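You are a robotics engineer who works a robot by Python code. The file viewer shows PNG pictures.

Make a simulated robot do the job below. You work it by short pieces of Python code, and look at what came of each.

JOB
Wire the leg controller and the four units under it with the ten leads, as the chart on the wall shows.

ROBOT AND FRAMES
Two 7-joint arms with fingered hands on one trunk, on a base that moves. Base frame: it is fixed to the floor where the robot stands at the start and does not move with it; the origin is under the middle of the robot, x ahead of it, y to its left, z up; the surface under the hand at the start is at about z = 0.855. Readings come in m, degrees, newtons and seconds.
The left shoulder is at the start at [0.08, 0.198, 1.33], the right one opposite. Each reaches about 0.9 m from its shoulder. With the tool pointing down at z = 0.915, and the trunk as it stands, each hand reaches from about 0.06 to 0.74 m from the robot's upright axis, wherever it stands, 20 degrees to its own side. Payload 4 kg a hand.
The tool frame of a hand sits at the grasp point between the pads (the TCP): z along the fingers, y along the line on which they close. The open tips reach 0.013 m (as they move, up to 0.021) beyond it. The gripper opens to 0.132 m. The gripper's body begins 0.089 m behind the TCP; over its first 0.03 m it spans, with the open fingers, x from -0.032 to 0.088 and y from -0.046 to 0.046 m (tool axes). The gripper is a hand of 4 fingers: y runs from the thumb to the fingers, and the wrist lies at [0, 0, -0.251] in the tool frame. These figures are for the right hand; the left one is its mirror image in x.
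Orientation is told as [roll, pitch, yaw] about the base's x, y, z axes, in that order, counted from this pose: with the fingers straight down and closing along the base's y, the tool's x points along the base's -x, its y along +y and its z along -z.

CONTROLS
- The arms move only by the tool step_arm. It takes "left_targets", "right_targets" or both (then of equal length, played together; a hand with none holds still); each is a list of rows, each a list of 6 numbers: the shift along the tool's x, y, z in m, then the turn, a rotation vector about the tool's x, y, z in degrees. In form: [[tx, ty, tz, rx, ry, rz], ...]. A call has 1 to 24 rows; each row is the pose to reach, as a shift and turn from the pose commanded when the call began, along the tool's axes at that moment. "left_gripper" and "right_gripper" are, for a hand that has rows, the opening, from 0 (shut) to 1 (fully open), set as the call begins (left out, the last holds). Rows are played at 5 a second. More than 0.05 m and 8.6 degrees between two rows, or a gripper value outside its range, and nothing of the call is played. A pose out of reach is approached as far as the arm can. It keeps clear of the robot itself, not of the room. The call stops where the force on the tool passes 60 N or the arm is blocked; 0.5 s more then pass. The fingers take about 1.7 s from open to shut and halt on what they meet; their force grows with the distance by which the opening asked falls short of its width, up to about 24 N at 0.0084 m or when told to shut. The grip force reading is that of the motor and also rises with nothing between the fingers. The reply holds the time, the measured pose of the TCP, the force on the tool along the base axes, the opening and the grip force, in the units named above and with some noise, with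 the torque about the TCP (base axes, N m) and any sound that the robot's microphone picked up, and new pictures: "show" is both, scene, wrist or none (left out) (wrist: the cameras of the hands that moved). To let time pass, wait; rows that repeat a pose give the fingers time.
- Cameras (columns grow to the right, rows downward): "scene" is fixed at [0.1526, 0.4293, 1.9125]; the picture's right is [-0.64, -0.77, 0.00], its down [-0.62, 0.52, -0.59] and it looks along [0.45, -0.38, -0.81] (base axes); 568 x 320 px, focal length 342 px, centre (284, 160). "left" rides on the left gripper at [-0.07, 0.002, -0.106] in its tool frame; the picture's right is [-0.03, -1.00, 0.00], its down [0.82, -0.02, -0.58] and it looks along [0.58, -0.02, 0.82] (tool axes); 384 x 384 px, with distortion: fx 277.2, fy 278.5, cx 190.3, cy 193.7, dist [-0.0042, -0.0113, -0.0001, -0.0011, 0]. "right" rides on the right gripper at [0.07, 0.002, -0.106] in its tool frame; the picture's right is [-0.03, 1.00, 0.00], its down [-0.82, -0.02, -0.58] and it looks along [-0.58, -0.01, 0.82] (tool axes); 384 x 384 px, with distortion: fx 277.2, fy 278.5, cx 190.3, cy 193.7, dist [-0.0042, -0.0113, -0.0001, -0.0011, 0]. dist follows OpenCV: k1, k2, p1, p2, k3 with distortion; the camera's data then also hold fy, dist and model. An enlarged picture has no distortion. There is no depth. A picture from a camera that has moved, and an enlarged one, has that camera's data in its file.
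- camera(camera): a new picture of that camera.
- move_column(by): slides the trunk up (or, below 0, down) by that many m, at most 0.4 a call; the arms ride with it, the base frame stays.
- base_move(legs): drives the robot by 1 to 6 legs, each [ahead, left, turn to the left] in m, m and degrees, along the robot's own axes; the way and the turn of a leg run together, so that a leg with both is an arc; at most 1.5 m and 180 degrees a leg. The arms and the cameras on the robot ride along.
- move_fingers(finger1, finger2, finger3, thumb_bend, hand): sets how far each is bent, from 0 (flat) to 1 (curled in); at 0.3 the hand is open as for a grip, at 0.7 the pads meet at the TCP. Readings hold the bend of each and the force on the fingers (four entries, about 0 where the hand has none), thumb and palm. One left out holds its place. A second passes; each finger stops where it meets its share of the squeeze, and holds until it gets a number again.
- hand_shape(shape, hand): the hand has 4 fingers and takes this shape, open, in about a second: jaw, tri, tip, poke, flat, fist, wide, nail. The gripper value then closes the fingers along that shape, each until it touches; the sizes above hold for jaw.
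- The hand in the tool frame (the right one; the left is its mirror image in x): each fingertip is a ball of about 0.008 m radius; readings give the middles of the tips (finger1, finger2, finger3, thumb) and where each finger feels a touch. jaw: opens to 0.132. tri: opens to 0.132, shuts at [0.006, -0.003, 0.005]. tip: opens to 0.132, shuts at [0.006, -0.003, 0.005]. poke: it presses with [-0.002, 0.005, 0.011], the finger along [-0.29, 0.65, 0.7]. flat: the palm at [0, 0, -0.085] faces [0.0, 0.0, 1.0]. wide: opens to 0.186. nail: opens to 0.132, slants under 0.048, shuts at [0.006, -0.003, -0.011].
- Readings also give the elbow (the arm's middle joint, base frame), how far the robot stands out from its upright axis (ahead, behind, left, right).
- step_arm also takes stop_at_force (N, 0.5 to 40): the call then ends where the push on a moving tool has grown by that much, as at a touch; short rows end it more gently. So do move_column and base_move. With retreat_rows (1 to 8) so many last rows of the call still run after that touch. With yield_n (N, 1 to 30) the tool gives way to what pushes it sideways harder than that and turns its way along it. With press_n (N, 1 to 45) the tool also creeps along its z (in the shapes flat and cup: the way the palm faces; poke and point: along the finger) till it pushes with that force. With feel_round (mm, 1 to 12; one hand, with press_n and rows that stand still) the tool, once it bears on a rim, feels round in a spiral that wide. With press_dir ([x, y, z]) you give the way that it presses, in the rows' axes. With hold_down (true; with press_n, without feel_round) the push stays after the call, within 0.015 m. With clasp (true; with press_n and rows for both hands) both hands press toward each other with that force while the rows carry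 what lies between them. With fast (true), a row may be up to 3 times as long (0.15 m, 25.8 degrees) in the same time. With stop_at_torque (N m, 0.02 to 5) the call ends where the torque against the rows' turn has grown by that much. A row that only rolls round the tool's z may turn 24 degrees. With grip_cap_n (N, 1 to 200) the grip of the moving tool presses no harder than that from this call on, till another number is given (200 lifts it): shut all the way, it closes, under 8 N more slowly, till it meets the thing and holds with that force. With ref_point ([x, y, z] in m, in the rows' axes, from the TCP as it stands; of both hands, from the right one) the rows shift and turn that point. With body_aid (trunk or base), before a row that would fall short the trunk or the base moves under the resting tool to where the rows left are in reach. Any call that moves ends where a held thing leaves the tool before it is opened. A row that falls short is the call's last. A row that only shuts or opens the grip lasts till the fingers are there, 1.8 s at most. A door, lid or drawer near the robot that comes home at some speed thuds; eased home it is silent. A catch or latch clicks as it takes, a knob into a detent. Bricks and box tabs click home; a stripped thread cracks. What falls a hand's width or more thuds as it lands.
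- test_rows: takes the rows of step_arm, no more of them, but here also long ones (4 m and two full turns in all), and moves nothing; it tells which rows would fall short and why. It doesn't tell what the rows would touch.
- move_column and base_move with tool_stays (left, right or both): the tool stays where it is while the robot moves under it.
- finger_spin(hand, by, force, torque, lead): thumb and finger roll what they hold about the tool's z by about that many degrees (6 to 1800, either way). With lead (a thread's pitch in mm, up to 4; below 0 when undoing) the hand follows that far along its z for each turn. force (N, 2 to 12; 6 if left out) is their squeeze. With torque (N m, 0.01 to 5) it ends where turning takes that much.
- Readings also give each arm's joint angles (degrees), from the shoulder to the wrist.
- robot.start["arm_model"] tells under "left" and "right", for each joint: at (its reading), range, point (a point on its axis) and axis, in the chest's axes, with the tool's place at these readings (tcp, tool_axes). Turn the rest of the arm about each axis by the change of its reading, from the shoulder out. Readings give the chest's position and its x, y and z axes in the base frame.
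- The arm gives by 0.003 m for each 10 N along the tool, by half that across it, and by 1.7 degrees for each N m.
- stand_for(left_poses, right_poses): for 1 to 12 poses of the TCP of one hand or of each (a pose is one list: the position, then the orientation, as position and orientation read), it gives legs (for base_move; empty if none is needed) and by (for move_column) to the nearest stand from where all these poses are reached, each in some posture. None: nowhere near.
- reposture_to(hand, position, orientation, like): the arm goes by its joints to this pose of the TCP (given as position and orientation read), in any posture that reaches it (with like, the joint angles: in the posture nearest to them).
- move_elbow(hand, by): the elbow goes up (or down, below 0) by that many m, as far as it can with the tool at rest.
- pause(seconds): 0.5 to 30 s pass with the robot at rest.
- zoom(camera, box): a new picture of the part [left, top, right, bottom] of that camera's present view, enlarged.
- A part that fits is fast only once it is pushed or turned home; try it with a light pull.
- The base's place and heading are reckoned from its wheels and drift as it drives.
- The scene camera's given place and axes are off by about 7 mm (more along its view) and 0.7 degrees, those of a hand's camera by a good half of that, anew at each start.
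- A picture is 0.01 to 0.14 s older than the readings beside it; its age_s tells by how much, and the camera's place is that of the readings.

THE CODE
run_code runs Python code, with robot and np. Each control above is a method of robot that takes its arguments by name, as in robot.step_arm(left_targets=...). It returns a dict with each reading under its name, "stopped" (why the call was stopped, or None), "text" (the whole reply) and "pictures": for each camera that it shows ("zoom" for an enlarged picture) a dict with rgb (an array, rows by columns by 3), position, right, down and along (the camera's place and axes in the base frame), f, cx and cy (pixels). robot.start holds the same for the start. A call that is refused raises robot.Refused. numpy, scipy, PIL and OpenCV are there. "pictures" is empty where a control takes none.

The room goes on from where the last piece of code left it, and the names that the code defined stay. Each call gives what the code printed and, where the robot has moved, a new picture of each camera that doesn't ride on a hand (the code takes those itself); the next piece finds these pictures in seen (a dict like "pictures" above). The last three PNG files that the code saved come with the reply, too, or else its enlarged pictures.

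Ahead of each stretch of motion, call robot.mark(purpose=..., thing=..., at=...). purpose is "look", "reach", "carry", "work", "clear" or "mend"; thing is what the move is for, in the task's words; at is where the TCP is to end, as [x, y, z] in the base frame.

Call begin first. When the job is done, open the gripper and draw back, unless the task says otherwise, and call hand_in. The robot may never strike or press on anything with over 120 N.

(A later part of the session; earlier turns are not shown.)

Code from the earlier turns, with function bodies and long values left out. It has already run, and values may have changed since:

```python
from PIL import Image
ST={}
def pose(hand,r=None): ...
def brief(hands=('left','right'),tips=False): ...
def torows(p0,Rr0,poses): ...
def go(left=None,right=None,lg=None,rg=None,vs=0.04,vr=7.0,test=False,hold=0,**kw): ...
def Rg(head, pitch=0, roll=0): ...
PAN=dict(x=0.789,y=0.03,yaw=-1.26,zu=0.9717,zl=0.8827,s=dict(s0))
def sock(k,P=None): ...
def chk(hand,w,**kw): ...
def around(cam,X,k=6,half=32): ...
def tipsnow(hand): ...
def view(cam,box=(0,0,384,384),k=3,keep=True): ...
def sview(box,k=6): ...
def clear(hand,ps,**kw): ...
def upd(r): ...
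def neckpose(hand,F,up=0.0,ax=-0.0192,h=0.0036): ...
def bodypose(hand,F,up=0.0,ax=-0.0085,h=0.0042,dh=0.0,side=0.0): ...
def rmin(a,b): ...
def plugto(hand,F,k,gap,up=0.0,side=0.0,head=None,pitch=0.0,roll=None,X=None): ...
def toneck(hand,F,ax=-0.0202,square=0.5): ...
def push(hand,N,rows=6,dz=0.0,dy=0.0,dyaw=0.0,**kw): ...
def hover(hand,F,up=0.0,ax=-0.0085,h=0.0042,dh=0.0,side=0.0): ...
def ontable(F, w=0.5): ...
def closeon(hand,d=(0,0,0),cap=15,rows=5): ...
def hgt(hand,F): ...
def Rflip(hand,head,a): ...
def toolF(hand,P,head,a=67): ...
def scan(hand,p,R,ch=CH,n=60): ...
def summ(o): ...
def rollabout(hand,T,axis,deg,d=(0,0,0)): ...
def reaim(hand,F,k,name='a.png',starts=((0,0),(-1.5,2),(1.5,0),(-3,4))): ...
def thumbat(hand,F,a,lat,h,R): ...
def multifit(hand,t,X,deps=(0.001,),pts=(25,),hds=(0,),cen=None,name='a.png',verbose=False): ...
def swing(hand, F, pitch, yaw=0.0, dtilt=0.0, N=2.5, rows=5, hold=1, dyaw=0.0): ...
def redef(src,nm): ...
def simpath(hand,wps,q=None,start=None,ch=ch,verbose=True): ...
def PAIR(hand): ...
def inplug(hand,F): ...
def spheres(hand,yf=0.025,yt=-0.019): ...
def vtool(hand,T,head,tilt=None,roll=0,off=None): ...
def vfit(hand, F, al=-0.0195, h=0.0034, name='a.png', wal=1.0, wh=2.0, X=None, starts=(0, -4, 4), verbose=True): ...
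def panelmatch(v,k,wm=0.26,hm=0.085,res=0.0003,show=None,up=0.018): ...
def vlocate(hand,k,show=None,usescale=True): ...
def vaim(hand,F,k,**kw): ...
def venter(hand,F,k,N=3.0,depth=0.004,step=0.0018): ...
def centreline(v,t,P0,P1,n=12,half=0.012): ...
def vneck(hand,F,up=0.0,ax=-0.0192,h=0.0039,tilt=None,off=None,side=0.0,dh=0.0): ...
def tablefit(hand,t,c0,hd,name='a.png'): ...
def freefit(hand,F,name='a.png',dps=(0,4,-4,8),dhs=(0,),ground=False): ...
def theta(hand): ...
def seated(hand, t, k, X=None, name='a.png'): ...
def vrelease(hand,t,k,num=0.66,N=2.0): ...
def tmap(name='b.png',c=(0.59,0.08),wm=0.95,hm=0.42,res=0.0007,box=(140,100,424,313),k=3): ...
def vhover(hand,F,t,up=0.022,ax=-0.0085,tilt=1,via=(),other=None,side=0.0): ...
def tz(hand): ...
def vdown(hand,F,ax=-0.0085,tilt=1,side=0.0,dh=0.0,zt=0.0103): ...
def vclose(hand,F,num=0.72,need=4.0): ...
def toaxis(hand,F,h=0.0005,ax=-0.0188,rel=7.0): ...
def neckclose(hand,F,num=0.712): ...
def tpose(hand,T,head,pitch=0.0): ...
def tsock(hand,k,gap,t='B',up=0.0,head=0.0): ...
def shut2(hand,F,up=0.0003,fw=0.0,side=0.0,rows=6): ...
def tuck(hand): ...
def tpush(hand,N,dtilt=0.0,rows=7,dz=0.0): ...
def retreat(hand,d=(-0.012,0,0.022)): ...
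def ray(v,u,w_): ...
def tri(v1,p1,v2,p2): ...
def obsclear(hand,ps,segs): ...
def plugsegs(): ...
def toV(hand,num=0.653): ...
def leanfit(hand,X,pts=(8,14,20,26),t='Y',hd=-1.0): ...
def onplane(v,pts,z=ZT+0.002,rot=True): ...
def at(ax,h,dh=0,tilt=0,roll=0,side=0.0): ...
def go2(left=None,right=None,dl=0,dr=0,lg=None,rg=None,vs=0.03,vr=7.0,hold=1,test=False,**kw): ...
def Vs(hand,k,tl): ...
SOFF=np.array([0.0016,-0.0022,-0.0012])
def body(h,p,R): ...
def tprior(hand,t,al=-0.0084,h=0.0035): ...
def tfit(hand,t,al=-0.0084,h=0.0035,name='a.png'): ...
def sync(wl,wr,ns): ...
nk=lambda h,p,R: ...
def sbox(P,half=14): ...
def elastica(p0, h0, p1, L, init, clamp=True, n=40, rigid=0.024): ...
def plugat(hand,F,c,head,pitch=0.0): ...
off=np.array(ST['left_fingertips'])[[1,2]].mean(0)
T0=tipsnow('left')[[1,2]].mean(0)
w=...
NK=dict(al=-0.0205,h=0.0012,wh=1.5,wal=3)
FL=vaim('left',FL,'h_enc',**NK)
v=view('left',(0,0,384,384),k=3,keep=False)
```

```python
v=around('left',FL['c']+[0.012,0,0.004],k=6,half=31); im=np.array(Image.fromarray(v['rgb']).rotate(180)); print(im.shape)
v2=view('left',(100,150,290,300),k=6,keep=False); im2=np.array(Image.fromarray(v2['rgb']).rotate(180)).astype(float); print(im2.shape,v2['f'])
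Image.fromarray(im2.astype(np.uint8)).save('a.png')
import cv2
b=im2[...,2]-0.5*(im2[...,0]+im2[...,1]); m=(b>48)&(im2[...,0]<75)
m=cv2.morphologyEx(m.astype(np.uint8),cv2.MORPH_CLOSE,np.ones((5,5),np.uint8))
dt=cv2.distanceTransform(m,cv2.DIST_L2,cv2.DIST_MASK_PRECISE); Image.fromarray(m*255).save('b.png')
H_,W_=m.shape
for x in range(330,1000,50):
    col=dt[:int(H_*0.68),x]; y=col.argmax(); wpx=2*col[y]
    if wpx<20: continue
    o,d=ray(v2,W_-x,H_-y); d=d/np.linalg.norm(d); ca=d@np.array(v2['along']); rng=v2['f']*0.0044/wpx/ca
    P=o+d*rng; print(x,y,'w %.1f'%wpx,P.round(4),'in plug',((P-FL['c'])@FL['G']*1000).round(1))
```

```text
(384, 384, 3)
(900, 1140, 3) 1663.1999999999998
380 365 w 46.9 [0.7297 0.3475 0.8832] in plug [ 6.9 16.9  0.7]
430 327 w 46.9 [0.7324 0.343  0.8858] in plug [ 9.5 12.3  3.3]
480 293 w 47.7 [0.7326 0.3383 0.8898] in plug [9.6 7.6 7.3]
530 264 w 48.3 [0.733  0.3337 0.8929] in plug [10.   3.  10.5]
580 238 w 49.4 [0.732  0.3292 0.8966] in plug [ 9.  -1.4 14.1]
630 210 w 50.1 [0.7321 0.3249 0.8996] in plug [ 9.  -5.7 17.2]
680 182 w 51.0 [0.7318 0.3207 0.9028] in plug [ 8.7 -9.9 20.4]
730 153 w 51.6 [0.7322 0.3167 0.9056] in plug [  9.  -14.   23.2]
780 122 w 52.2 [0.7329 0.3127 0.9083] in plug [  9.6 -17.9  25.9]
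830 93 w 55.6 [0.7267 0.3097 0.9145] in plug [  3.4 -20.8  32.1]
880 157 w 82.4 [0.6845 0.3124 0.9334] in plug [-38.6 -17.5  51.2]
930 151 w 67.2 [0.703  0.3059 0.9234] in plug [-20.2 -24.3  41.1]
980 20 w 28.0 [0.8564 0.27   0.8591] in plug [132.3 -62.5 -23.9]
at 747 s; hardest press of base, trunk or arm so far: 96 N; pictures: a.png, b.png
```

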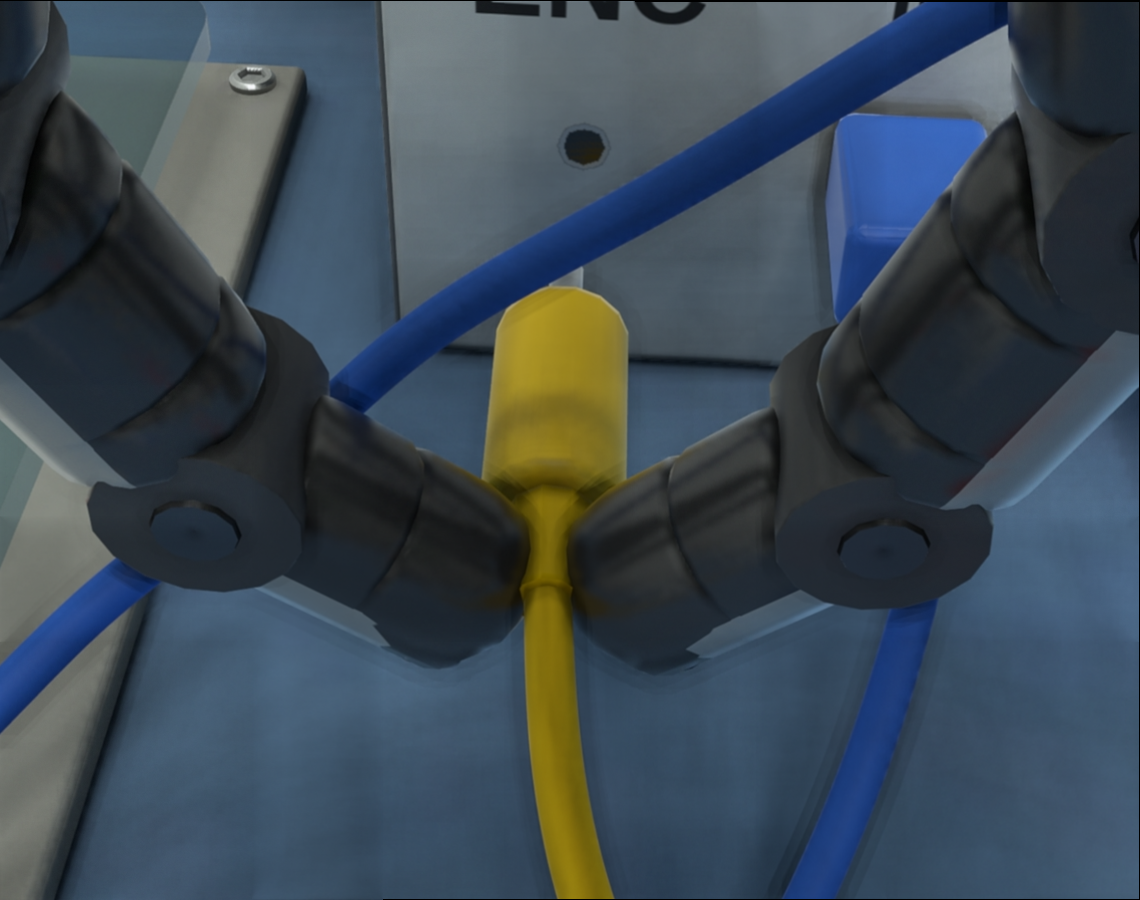

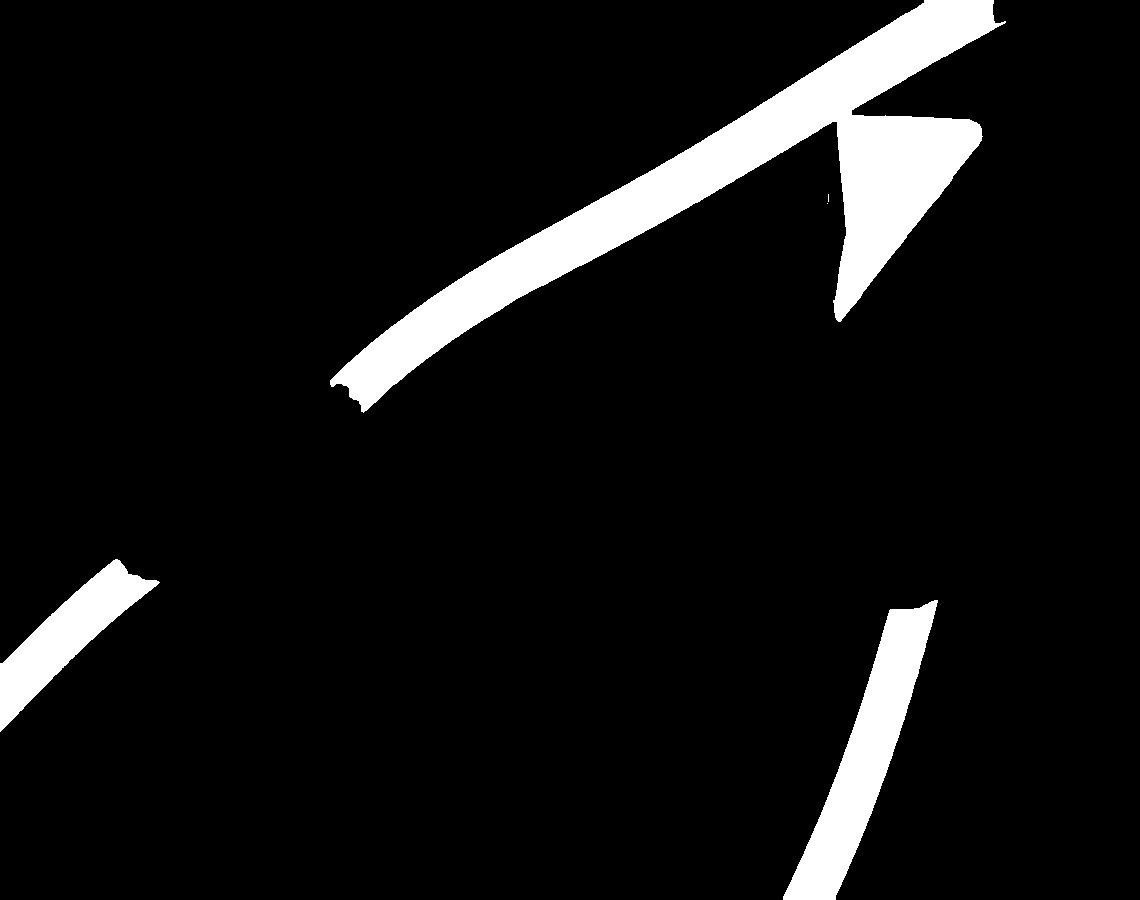

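```python
def strand(F):
    v2=view('left',(100,150,290,340),k=6,keep=False); im2=np.array(Image.fromarray(v2['rgb']).rotate(180)).astype(float); Image.fromarray(im2.astype(np.uint8)).save('b.png')
    b=im2[...,2]-0.5*(im2[...,0]+im2[...,1]); m=cv2.morphologyEx(((b>48)&(im2[...,0]<75)).astype(np.uint8),cv2.MORPH_CLOSE,np.ones((5,5),np.uint8))
    dt=cv2.distanceTransform(m,cv2.DIST_L2,cv2.DIST_MASK_PRECISE); H_,W_=m.shape
    for x in range(430,760,50):
        col=dt[:int(H_*0.75),x]; y=col.argmax(); wpx=2*col[y]
        if wpx<20: continue
        o,d=ray(v2,W_-x,H_-y); d=d/np.linalg.norm(d); P=o+d*v2['f']*0.0044/wpx/(d@np.array(v2['along'])); print(x,y,'w %.1f'%wpx,P.round(4),'in plug',((P-F['c'])@F['G']*1000).round(1))
w=[plugto('left',FL,'h_enc',0.024,up=-0.003,X=FL['X'],pitch=0),plugto('left',FL,'h_enc',0.010,up=-0.003,X=FL['X'],pitch=0)]
go(left=w,vs=0.007,hold=1); print(theta('left'),ST['left_contact_force'],ST['left_finger forces'])
FL=vaim('left',FL,'h_enc',**NK); strand(FL)
```

```text
contact angles (down, ahead) [(0, 5), (-1, 3)] dist 18.4 ff [7.5, 7.6] [-0.6, 0.7, 0.0] [0.0, 7.5, 7.6, 0.0, 0.0, 0.0]
  h_enc match [2.63 1.22] scale -0.65% roll -0.28 cc 0.95 area 21 -> off map (x,y,z) [ 1.   -2.49 -1.49]
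  held Y hpr [-0.2  0.6  0. ] [[125, 26, 14]] px 0.22 pinch in plug [-20.7   0.1   1. ] dist 18.4 ff [7.5, 7.6]
  tip rel (in,left,up) [-8.67 -0.3  -1.75]
430 552 w 47.7 [0.7497 0.3415 0.8827] in plug [ 8.2 12.2  5.7]
480 517 w 48.8 [0.7491 0.3368 0.8872] in plug [ 7.7  7.5 10.2]
530 486 w 50.0 [0.7482 0.3323 0.8913] in plug [ 6.8  2.9 14.3]
580 457 w 50.1 [0.7498 0.328  0.8934] in plug [ 8.5 -1.3 16.4]
630 427 w 51.1 [0.7493 0.3238 0.8969] in plug [ 8.  -5.6 19.9]
680 396 w 51.6 [0.75   0.3197 0.8996] in plug [ 8.8 -9.7 22.6]
730 364 w 52.8 [0.7492 0.3158 0.9033] in plug [  8.  -13.6  26.3]
at 748 s; hardest press of base, trunk or arm so far: 96 N; pictures: scene, a.png, b.png
```

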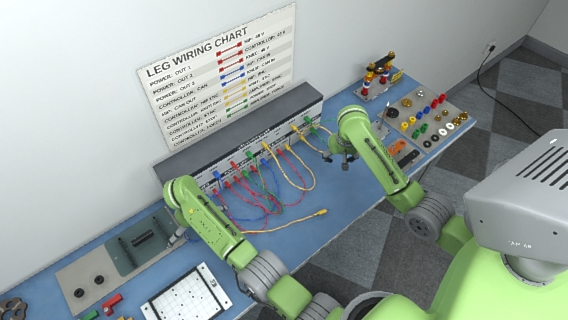

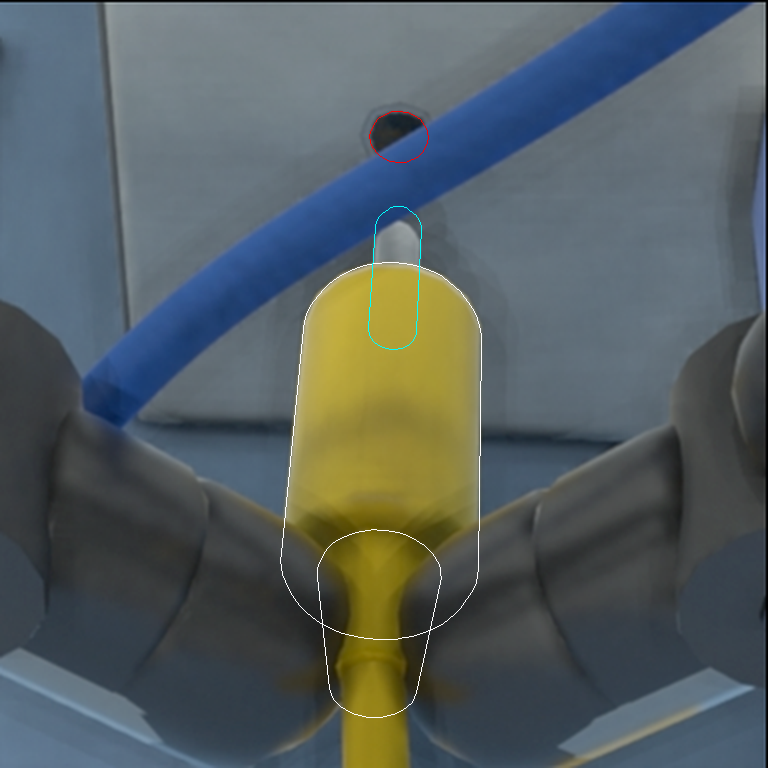

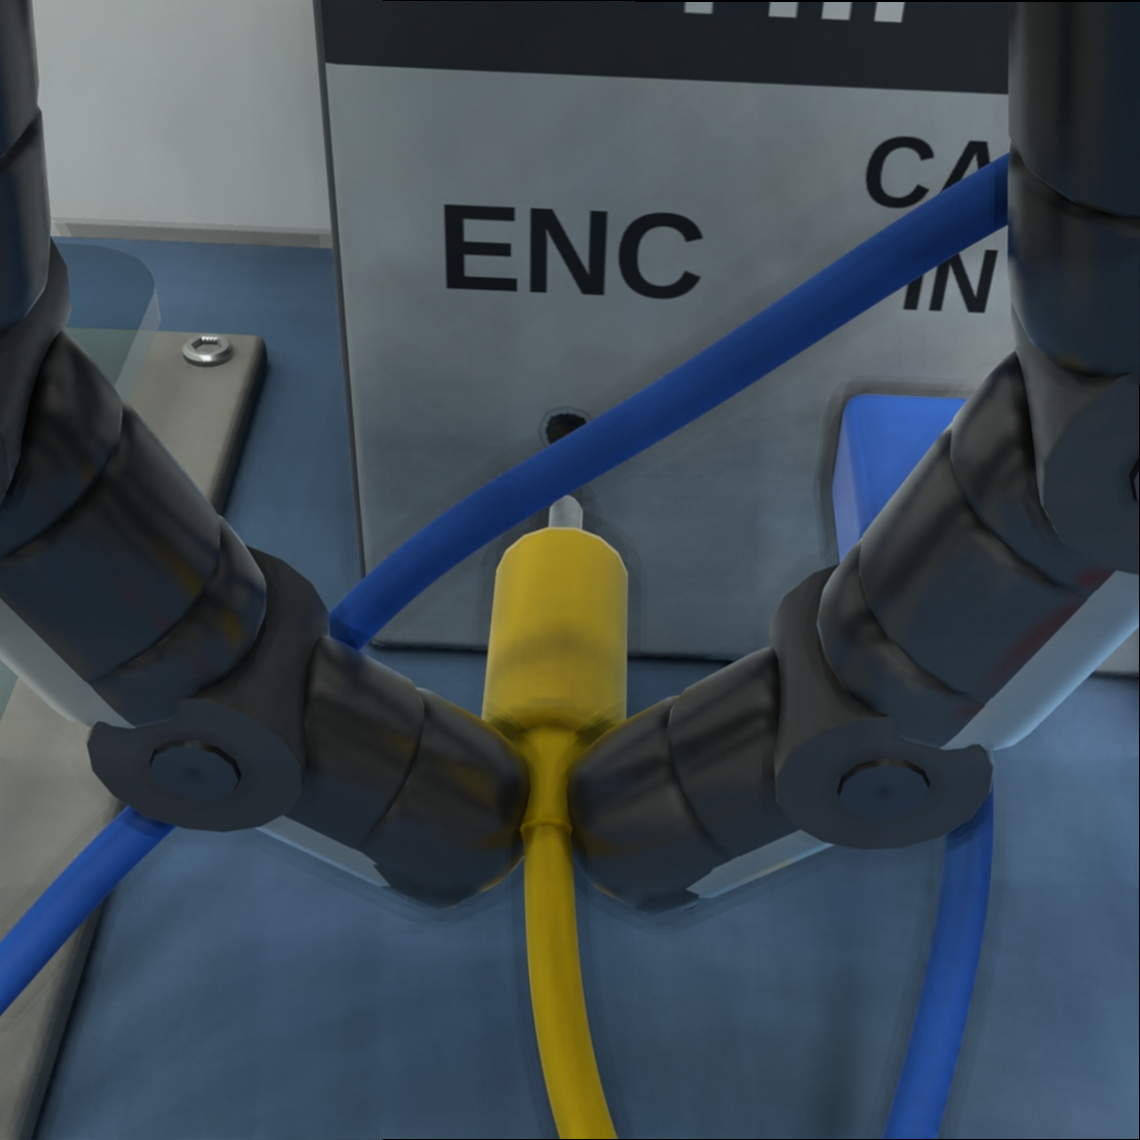

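```python
w=[plugto('left',FL,'h_enc',0.003,X=FL['X'],pitch=0)]
go(left=w,vs=0.007,hold=1); print(theta('left'),ST['left_contact_force'],ST['left_finger forces'])
FL=vaim('left',FL,'h_enc',**NK); strand(FL)
```

```text
contact angles (down, ahead) [(-1, 1), (-4, 8)] dist 18.4 ff [7.6, 7.5] [-0.2, -0.3, -0.8] [0.0, 7.6, 7.5, 0.0, 0.0, 0.0]
  h_enc match [3.2  1.86] scale +0.38% roll -0.30 cc 0.95 area 21 -> off map (x,y,z) [-0.57 -3.07 -1.14]
  held Y hpr [-0.2 -0.1  0. ] [[125, 25, 13]] px 0.23 pinch in plug [-20.8   0.1   0.9] dist 18.4 ff [7.6, 7.5]
  tip rel (in,left,up) [-2.36 -0.14 -1.14]
430 555 w 47.7 [0.7542 0.3411 0.8837] in plug [ 7.9 12.2  5.6]
480 520 w 48.8 [0.7537 0.3364 0.8882] in plug [ 7.4  7.5 10. ]
530 489 w 50.5 [0.7516 0.3319 0.8931] in plug [ 5.4  2.9 14.9]
580 460 w 51.0 [0.7523 0.3276 0.8958] in plug [ 6.1 -1.3 17.6]
630 430 w 51.6 [0.7527 0.3235 0.8987] in plug [ 6.5 -5.5 20.5]
680 399 w 52.2 [0.7534 0.3194 0.9015] in plug [ 7.2 -9.5 23.3]
730 367 w 53.3 [0.7529 0.3156 0.905 ] in plug [  6.7 -13.4  26.8]
at 749 s; hardest press of base, trunk or arm so far: 96 N; pictures: scene, a.png, b.png
```

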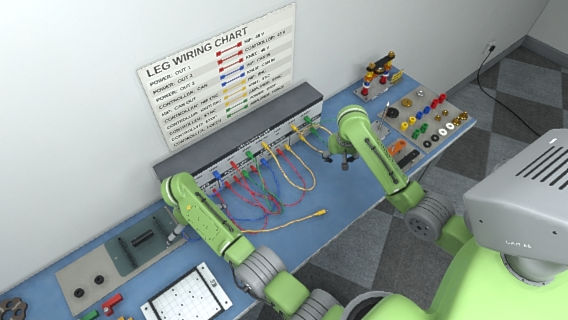

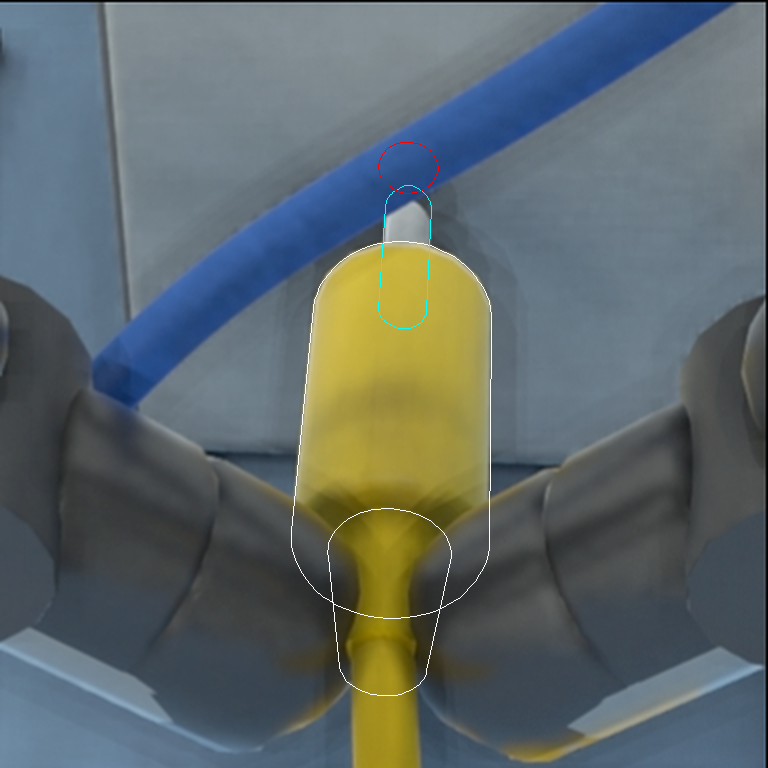

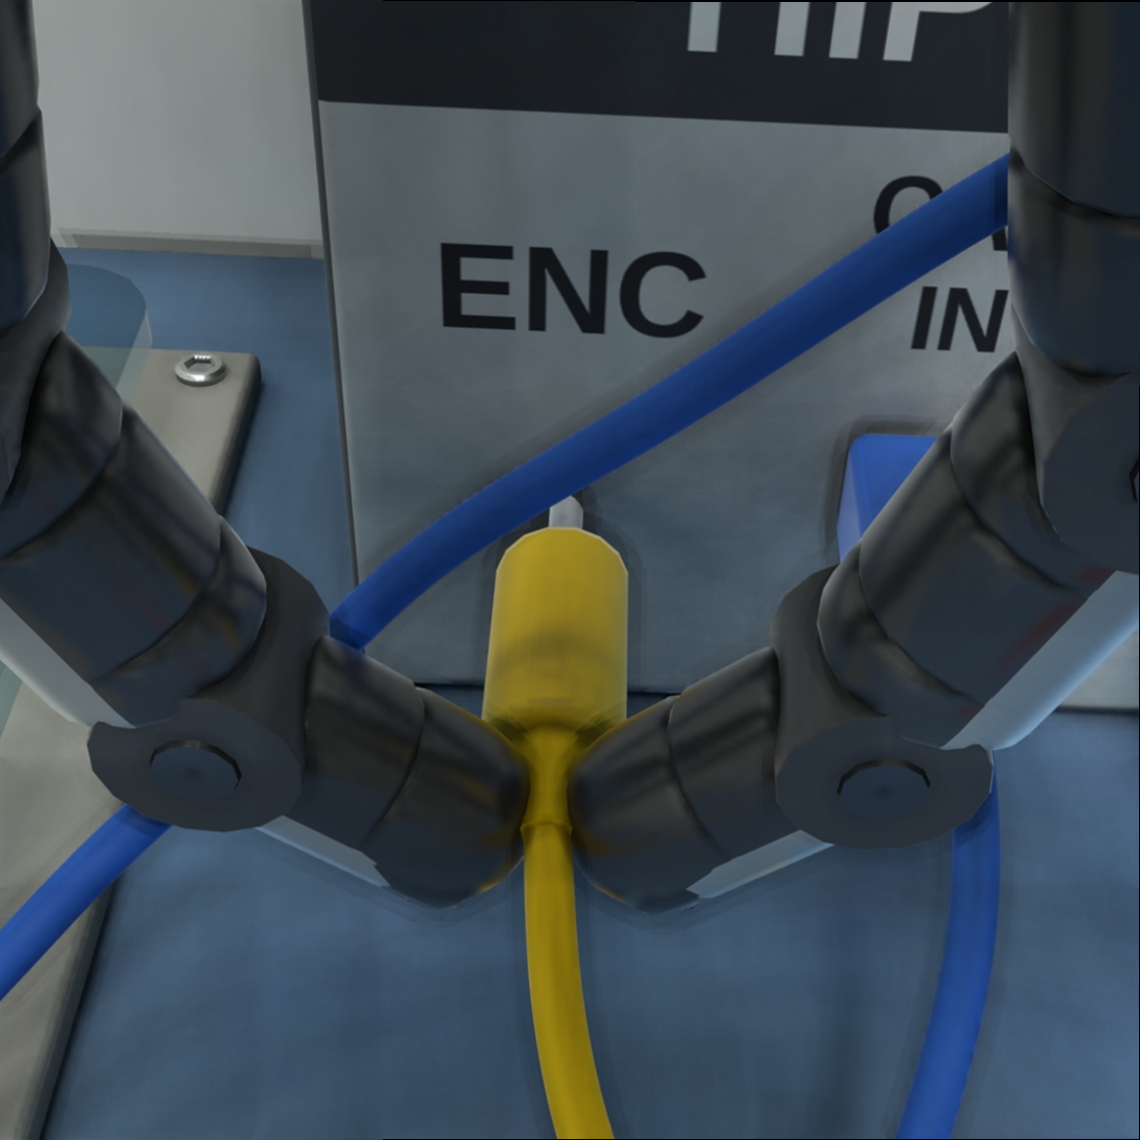

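```python
FL['e']=np.array([-0.0034,-0.00015,-0.0005])
FL=venter('left',FL,'h_enc',N=3.5,depth=0.007,**NK); strand(FL)
```

```text
enter: moved [ 3.3 -0.2 -0.6] F [-3.1, 0.0, 0.4] ff [0.0, 7.8, 7.9, 0.0, 0.0, 0.0] [] stopped in row 5 ( of 6 [None, [0.0197, 0.0041, 0.005], [0.0193, -0.0028, 0.0055], None]
   contact angles (down, ahead) [(2, 17), (2, 15)] dist 18.4 ff [7.8, 7.9]
  h_enc match [3.89 1.15] scale -0.09% roll -0.32 cc 0.95 area 21 -> off map (x,y,z) [ 0.12 -3.76 -0.89]
  held Y hpr [-0.3  0.4  0. ] [[125, 15, 13]] px 0.18 pinch in plug [-20.7   0.2   0.6] dist 18.4 ff [7.8, 7.9]
  tip rel (in,left,up) [ 0.13  0.25 -1.25]
430 554 w 47.7 [0.7576 0.3409 0.8831] in plug [ 8.1 12.3  5. ]
480 519 w 49.2 [0.7561 0.3362 0.8882] in plug [ 6.8  7.5 10.1]
530 488 w 50.0 [0.7562 0.3317 0.8917] in plug [ 6.9  3.1 13.5]
580 459 w 50.5 [0.7569 0.3274 0.8944] in plug [ 7.7 -1.2 16.2]
630 429 w 51.1 [0.7574 0.3232 0.8973] in plug [ 8.1 -5.4 19.2]
680 399 w 52.2 [0.7568 0.3192 0.9008] in plug [ 7.6 -9.4 22.6]
730 366 w 52.8 [0.7573 0.3153 0.9037] in plug [  8.2 -13.4  25.6]
at 750 s; hardest press of base, trunk or arm so far: 96 N; pictures: scene, a.png, b.png
```

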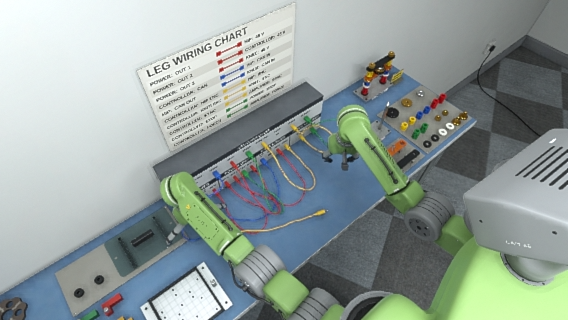

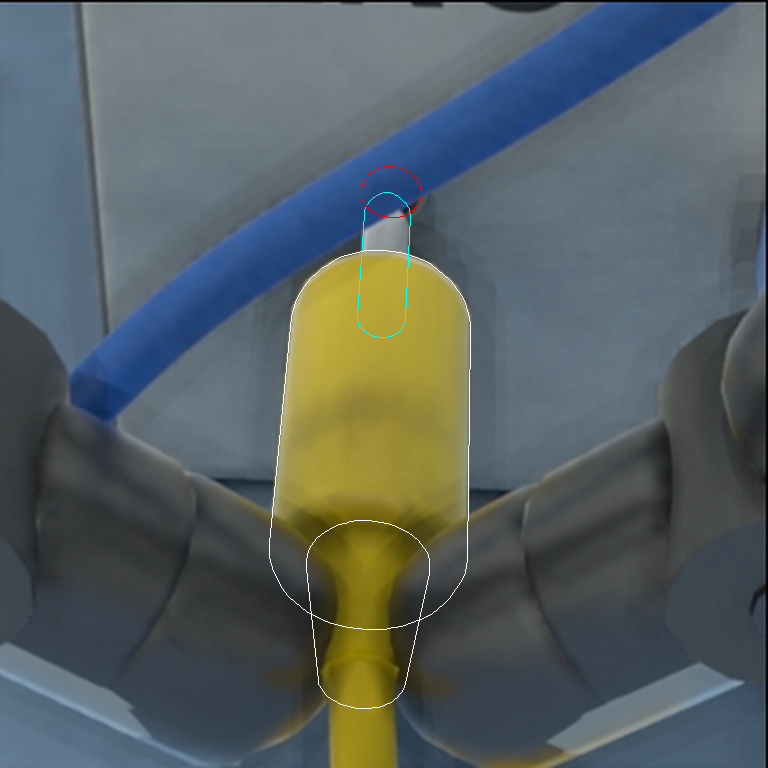

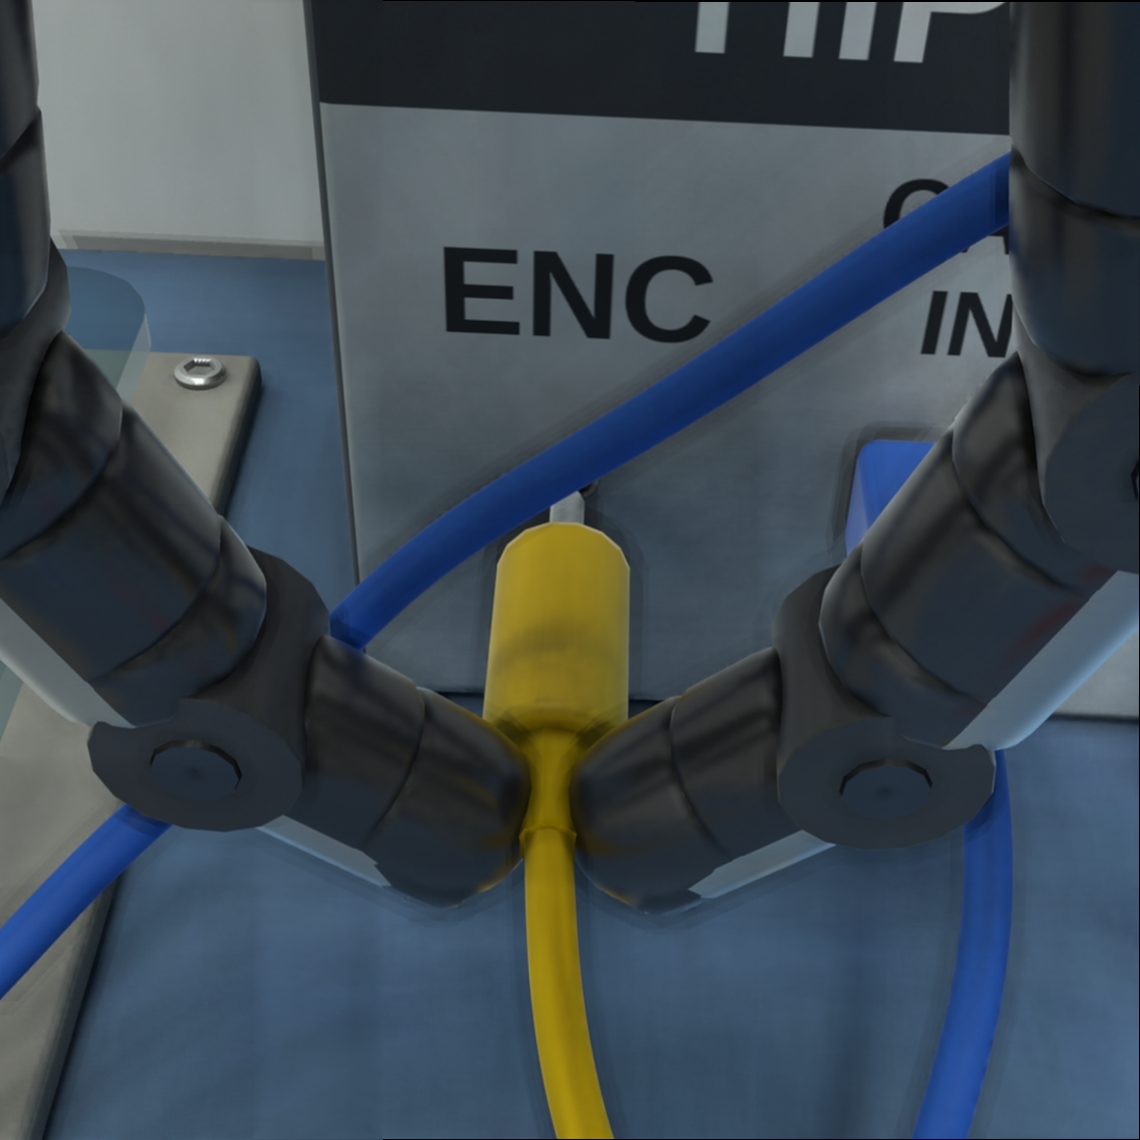

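```python
p,R=pose('left'); Gn=Rg(PAN['yaw'])
rows=[np.r_[R.T@Gn@q,0,0,0].tolist() for q in ([-0.0018,-0.0002,0.0006],[-0.0014,-0.0004,0.0016],[-0.001,-0.0004,0.0016])]
upd(robot.step_arm(left_targets=rows)); print(((pose('left')[0]-p)*1000).round(1),ST['left_contact_force'])
FL=vaim('left',FL,'h_enc',**NK); strand(FL)
```

```text
[-0.6  0.3  2.2] [-0.4, 0.1, -0.1]
  h_enc match [3.16 0.82] scale -0.49% roll -0.35 cc 0.95 area 21 -> off map (x,y,z) [ 0.7  -3.02 -0.95]
  held Y hpr [-0.3  0.4  0. ] [[121, 31, 14]] px 0.15 pinch in plug [-20.8   0.2   1.1] dist 18.4 ff [7.7, 7.7]
  tip rel (in,left,up) [-0.96 -0.2   0.51]
430 554 w 48.1 [0.756  0.3411 0.8861] in plug [ 7.  12.2  6.3]
480 518 w 48.8 [0.7565 0.3365 0.8899] in plug [ 7.6  7.6 10. ]
530 487 w 50.1 [0.7553 0.332  0.8942] in plug [ 6.5  3.1 14.4]
580 457 w 50.1 [0.7573 0.3278 0.8962] in plug [ 8.6 -1.2 16.3]
630 428 w 51.6 [0.7556 0.3236 0.9004] in plug [ 6.8 -5.4 20.6]
680 397 w 52.8 [0.7547 0.3196 0.9041] in plug [ 6.  -9.3 24.2]
730 365 w 53.8 [0.7544 0.3158 0.9074] in plug [  5.7 -13.2  27.6]
at 751 s; hardest press of base, trunk or arm so far: 96 N; pictures: scene, a.png, b.png
```

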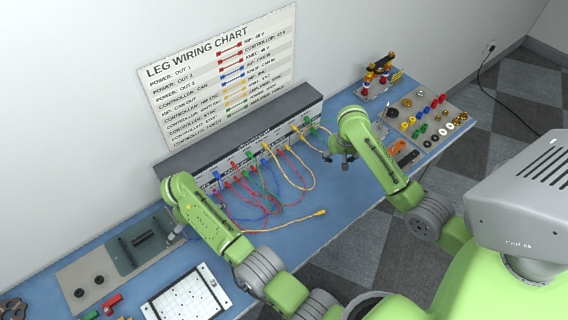

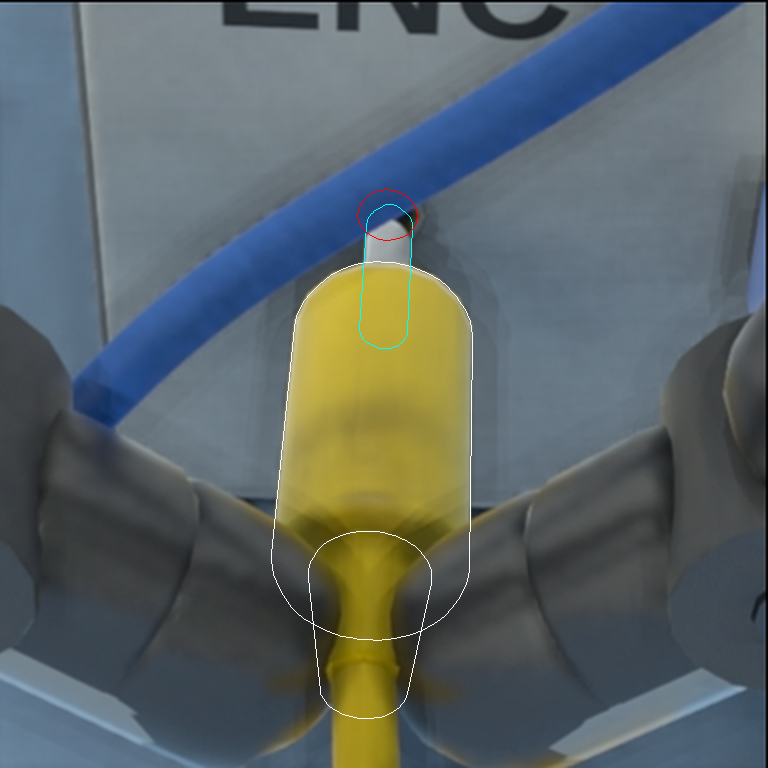

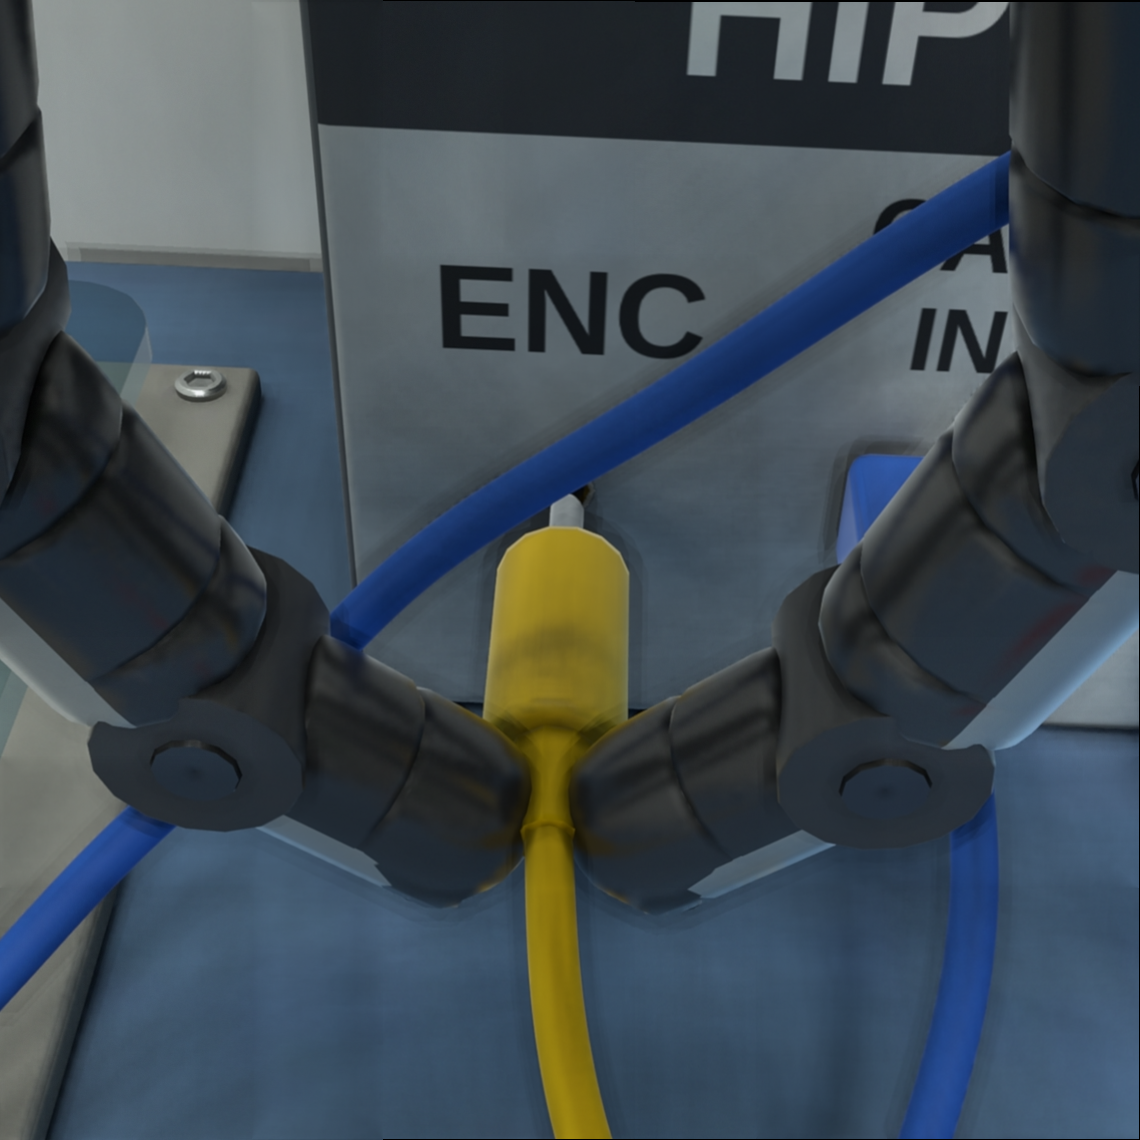

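```python
FL['e']=np.array([-0.001,0.0,0.0])
FL=venter('left',FL,'h_enc',N=4,depth=0.0075,**NK); strand(FL)
```

```text
enter: moved [ 6.4 -0.3  0.4] F [1.4, -0.4, -0.7] ff [0.0, 7.6, 7.6, 0.0, 0.0, 0.0] [] stopped in row 5 ( of 5 [None, [0.0187, 0.0034, 0.0047], [0.0191, -0.0027, 0.0045], None]
   contact angles (down, ahead) [(-1, 7), (-7, 13)] dist 18.4 ff [7.6, 7.6]
  h_enc match [3.6  0.03] scale -0.55% roll -0.34 cc 0.95 area 21 -> off map (x,y,z) [ 0.75 -3.46 -0.22]
  held Y hpr [-0.2  2.   0. ] [[128, 23, 13]] px 0.19 pinch in plug [-20.9   0.2   1. ] dist 18.4 ff [7.6, 7.6]
  tip rel (in,left,up) [5.51 0.   1.69]
430 554 w 48.1 [0.7624 0.3408 0.8865] in plug [ 7.1 12.2  5.3]
480 519 w 48.4 [0.764  0.3363 0.8894] in plug [8.9 7.7 8.2]
530 487 w 49.4 [0.7636 0.3318 0.8934] in plug [ 8.6  3.1 12.2]
580 458 w 51.0 [0.7615 0.3275 0.8979] in plug [ 6.7 -1.2 16.8]
630 428 w 51.1 [0.7632 0.3233 0.9   ] in plug [ 8.5 -5.4 18.8]
680 397 w 51.9 [0.7633 0.3192 0.9032] in plug [ 8.7 -9.5 22. ]
730 365 w 53.3 [0.7621 0.3154 0.9071] in plug [  7.6 -13.3  25.9]
at 753 s; hardest press of base, trunk or arm so far: 96 N; pictures: scene, a.png, b.png
```

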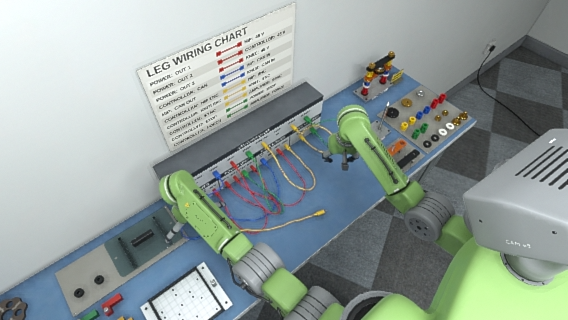

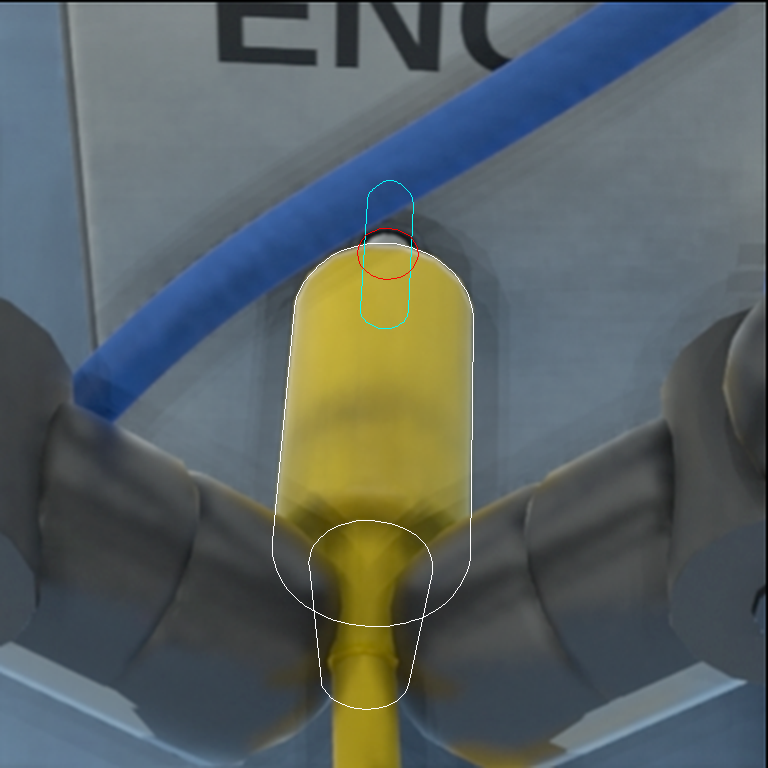

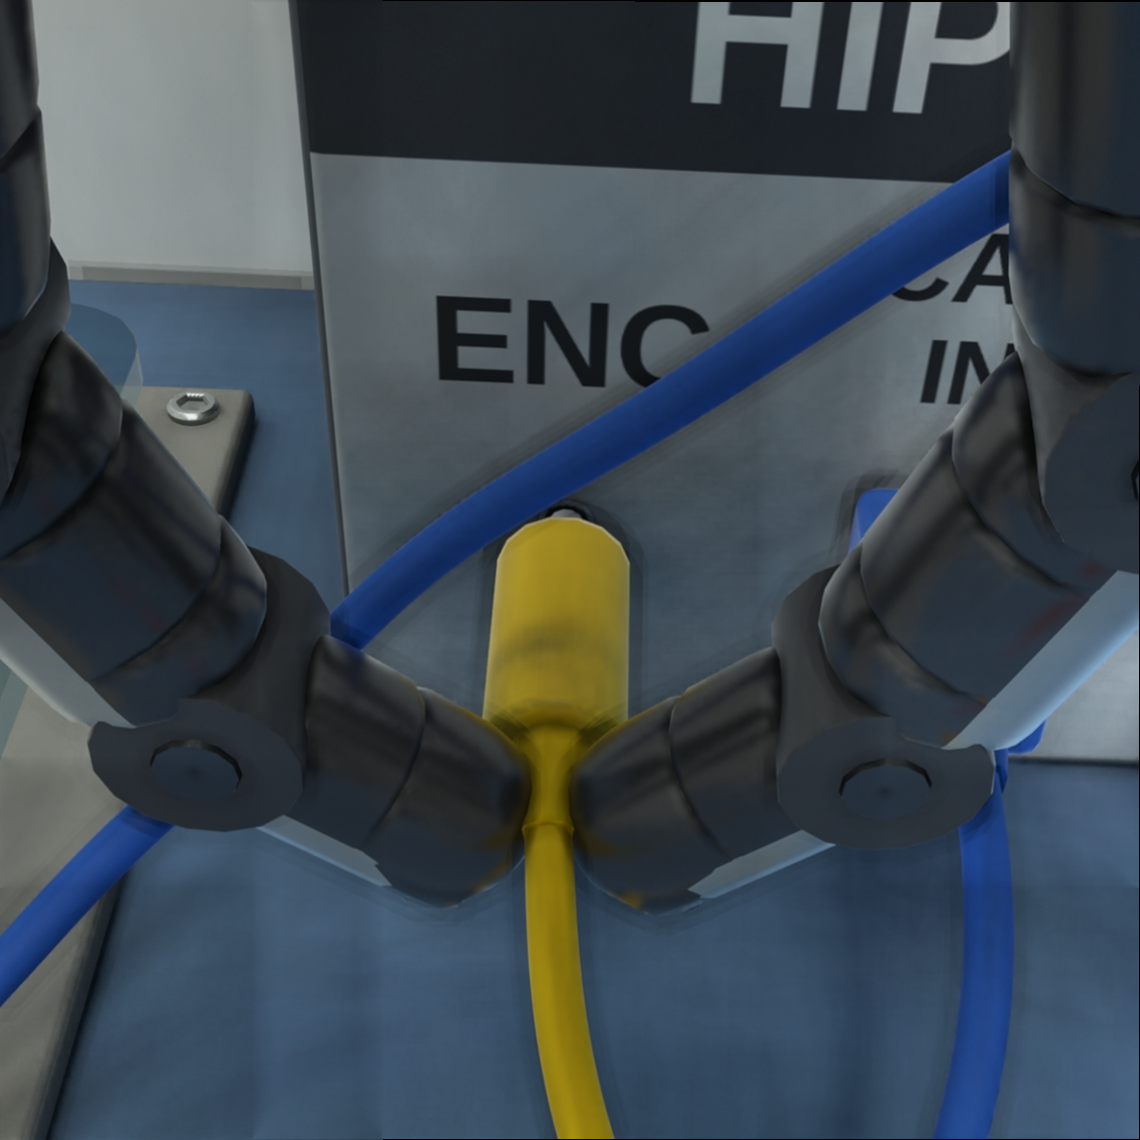

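```python
ok=push('left',12,rows=9,dz=0.0002); print(theta('left'))
FL=vaim('left',FL,'h_enc',**NK); strand(FL)
```

```text
push: moved [ 5.8  0.4 -1.7] F [-12.0, 0.5, 0.5] mean [-8.23, -0.15, 0.0] ff [0.0, 9.1, 9.8, 0.1, 0.0, 0.0] [] None [None, [0.0201, 0.0037, 0.0062], [0.0204, -0.0035, 0.0054], None]
  tips to panel mm [73.7 34.7 34.6 71.6] [[-0.0176, 0.1024, -0.0122], [0.018, 0.0095, 0.0048], [0.0177, -0.0089, 0.0053], [-0.0189, -0.1015, -0.0142]]
contact angles (down, ahead) [(14, 20), (1, 27)] dist 18.4 ff [9.1, 9.8]
  h_enc match [3.15 0.44] scale -0.79% roll -0.33 cc 0.95 area 20 -> off map (x,y,z) [ 1.03 -3.01 -0.86]
  held Y hpr [-0.2  2.8  0. ] [[132, 12, 12]] px 0.18 pinch in plug [-19.9   0.1   1.4] dist 18.4 ff [9.1, 9.8]
  tip rel (in,left,up) [9.98 0.1  0.8 ]
430 557 w 47.2 [0.7703 0.3414 0.8826] in plug [10.2 12.2  3.1]
480 522 w 48.8 [0.7685 0.3365 0.8881] in plug [8.7 7.4 8.6]
530 491 w 50.1 [0.7674 0.332  0.8924] in plug [ 7.8  2.8 13. ]
580 461 w 50.1 [0.7694 0.3277 0.8943] in plug [10.  -1.4 14.8]
630 432 w 51.9 [0.767  0.3236 0.899 ] in plug [ 7.8 -5.6 19.6]
680 401 w 52.5 [0.7676 0.3195 0.9018] in plug [ 8.5 -9.7 22.4]
730 369 w 52.8 [0.7689 0.3155 0.9042] in plug [ 10.  -13.7  24.7]
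at 755 s; hardest press of base, trunk or arm so far: 96 N; pictures: scene, a.png, b.png
```

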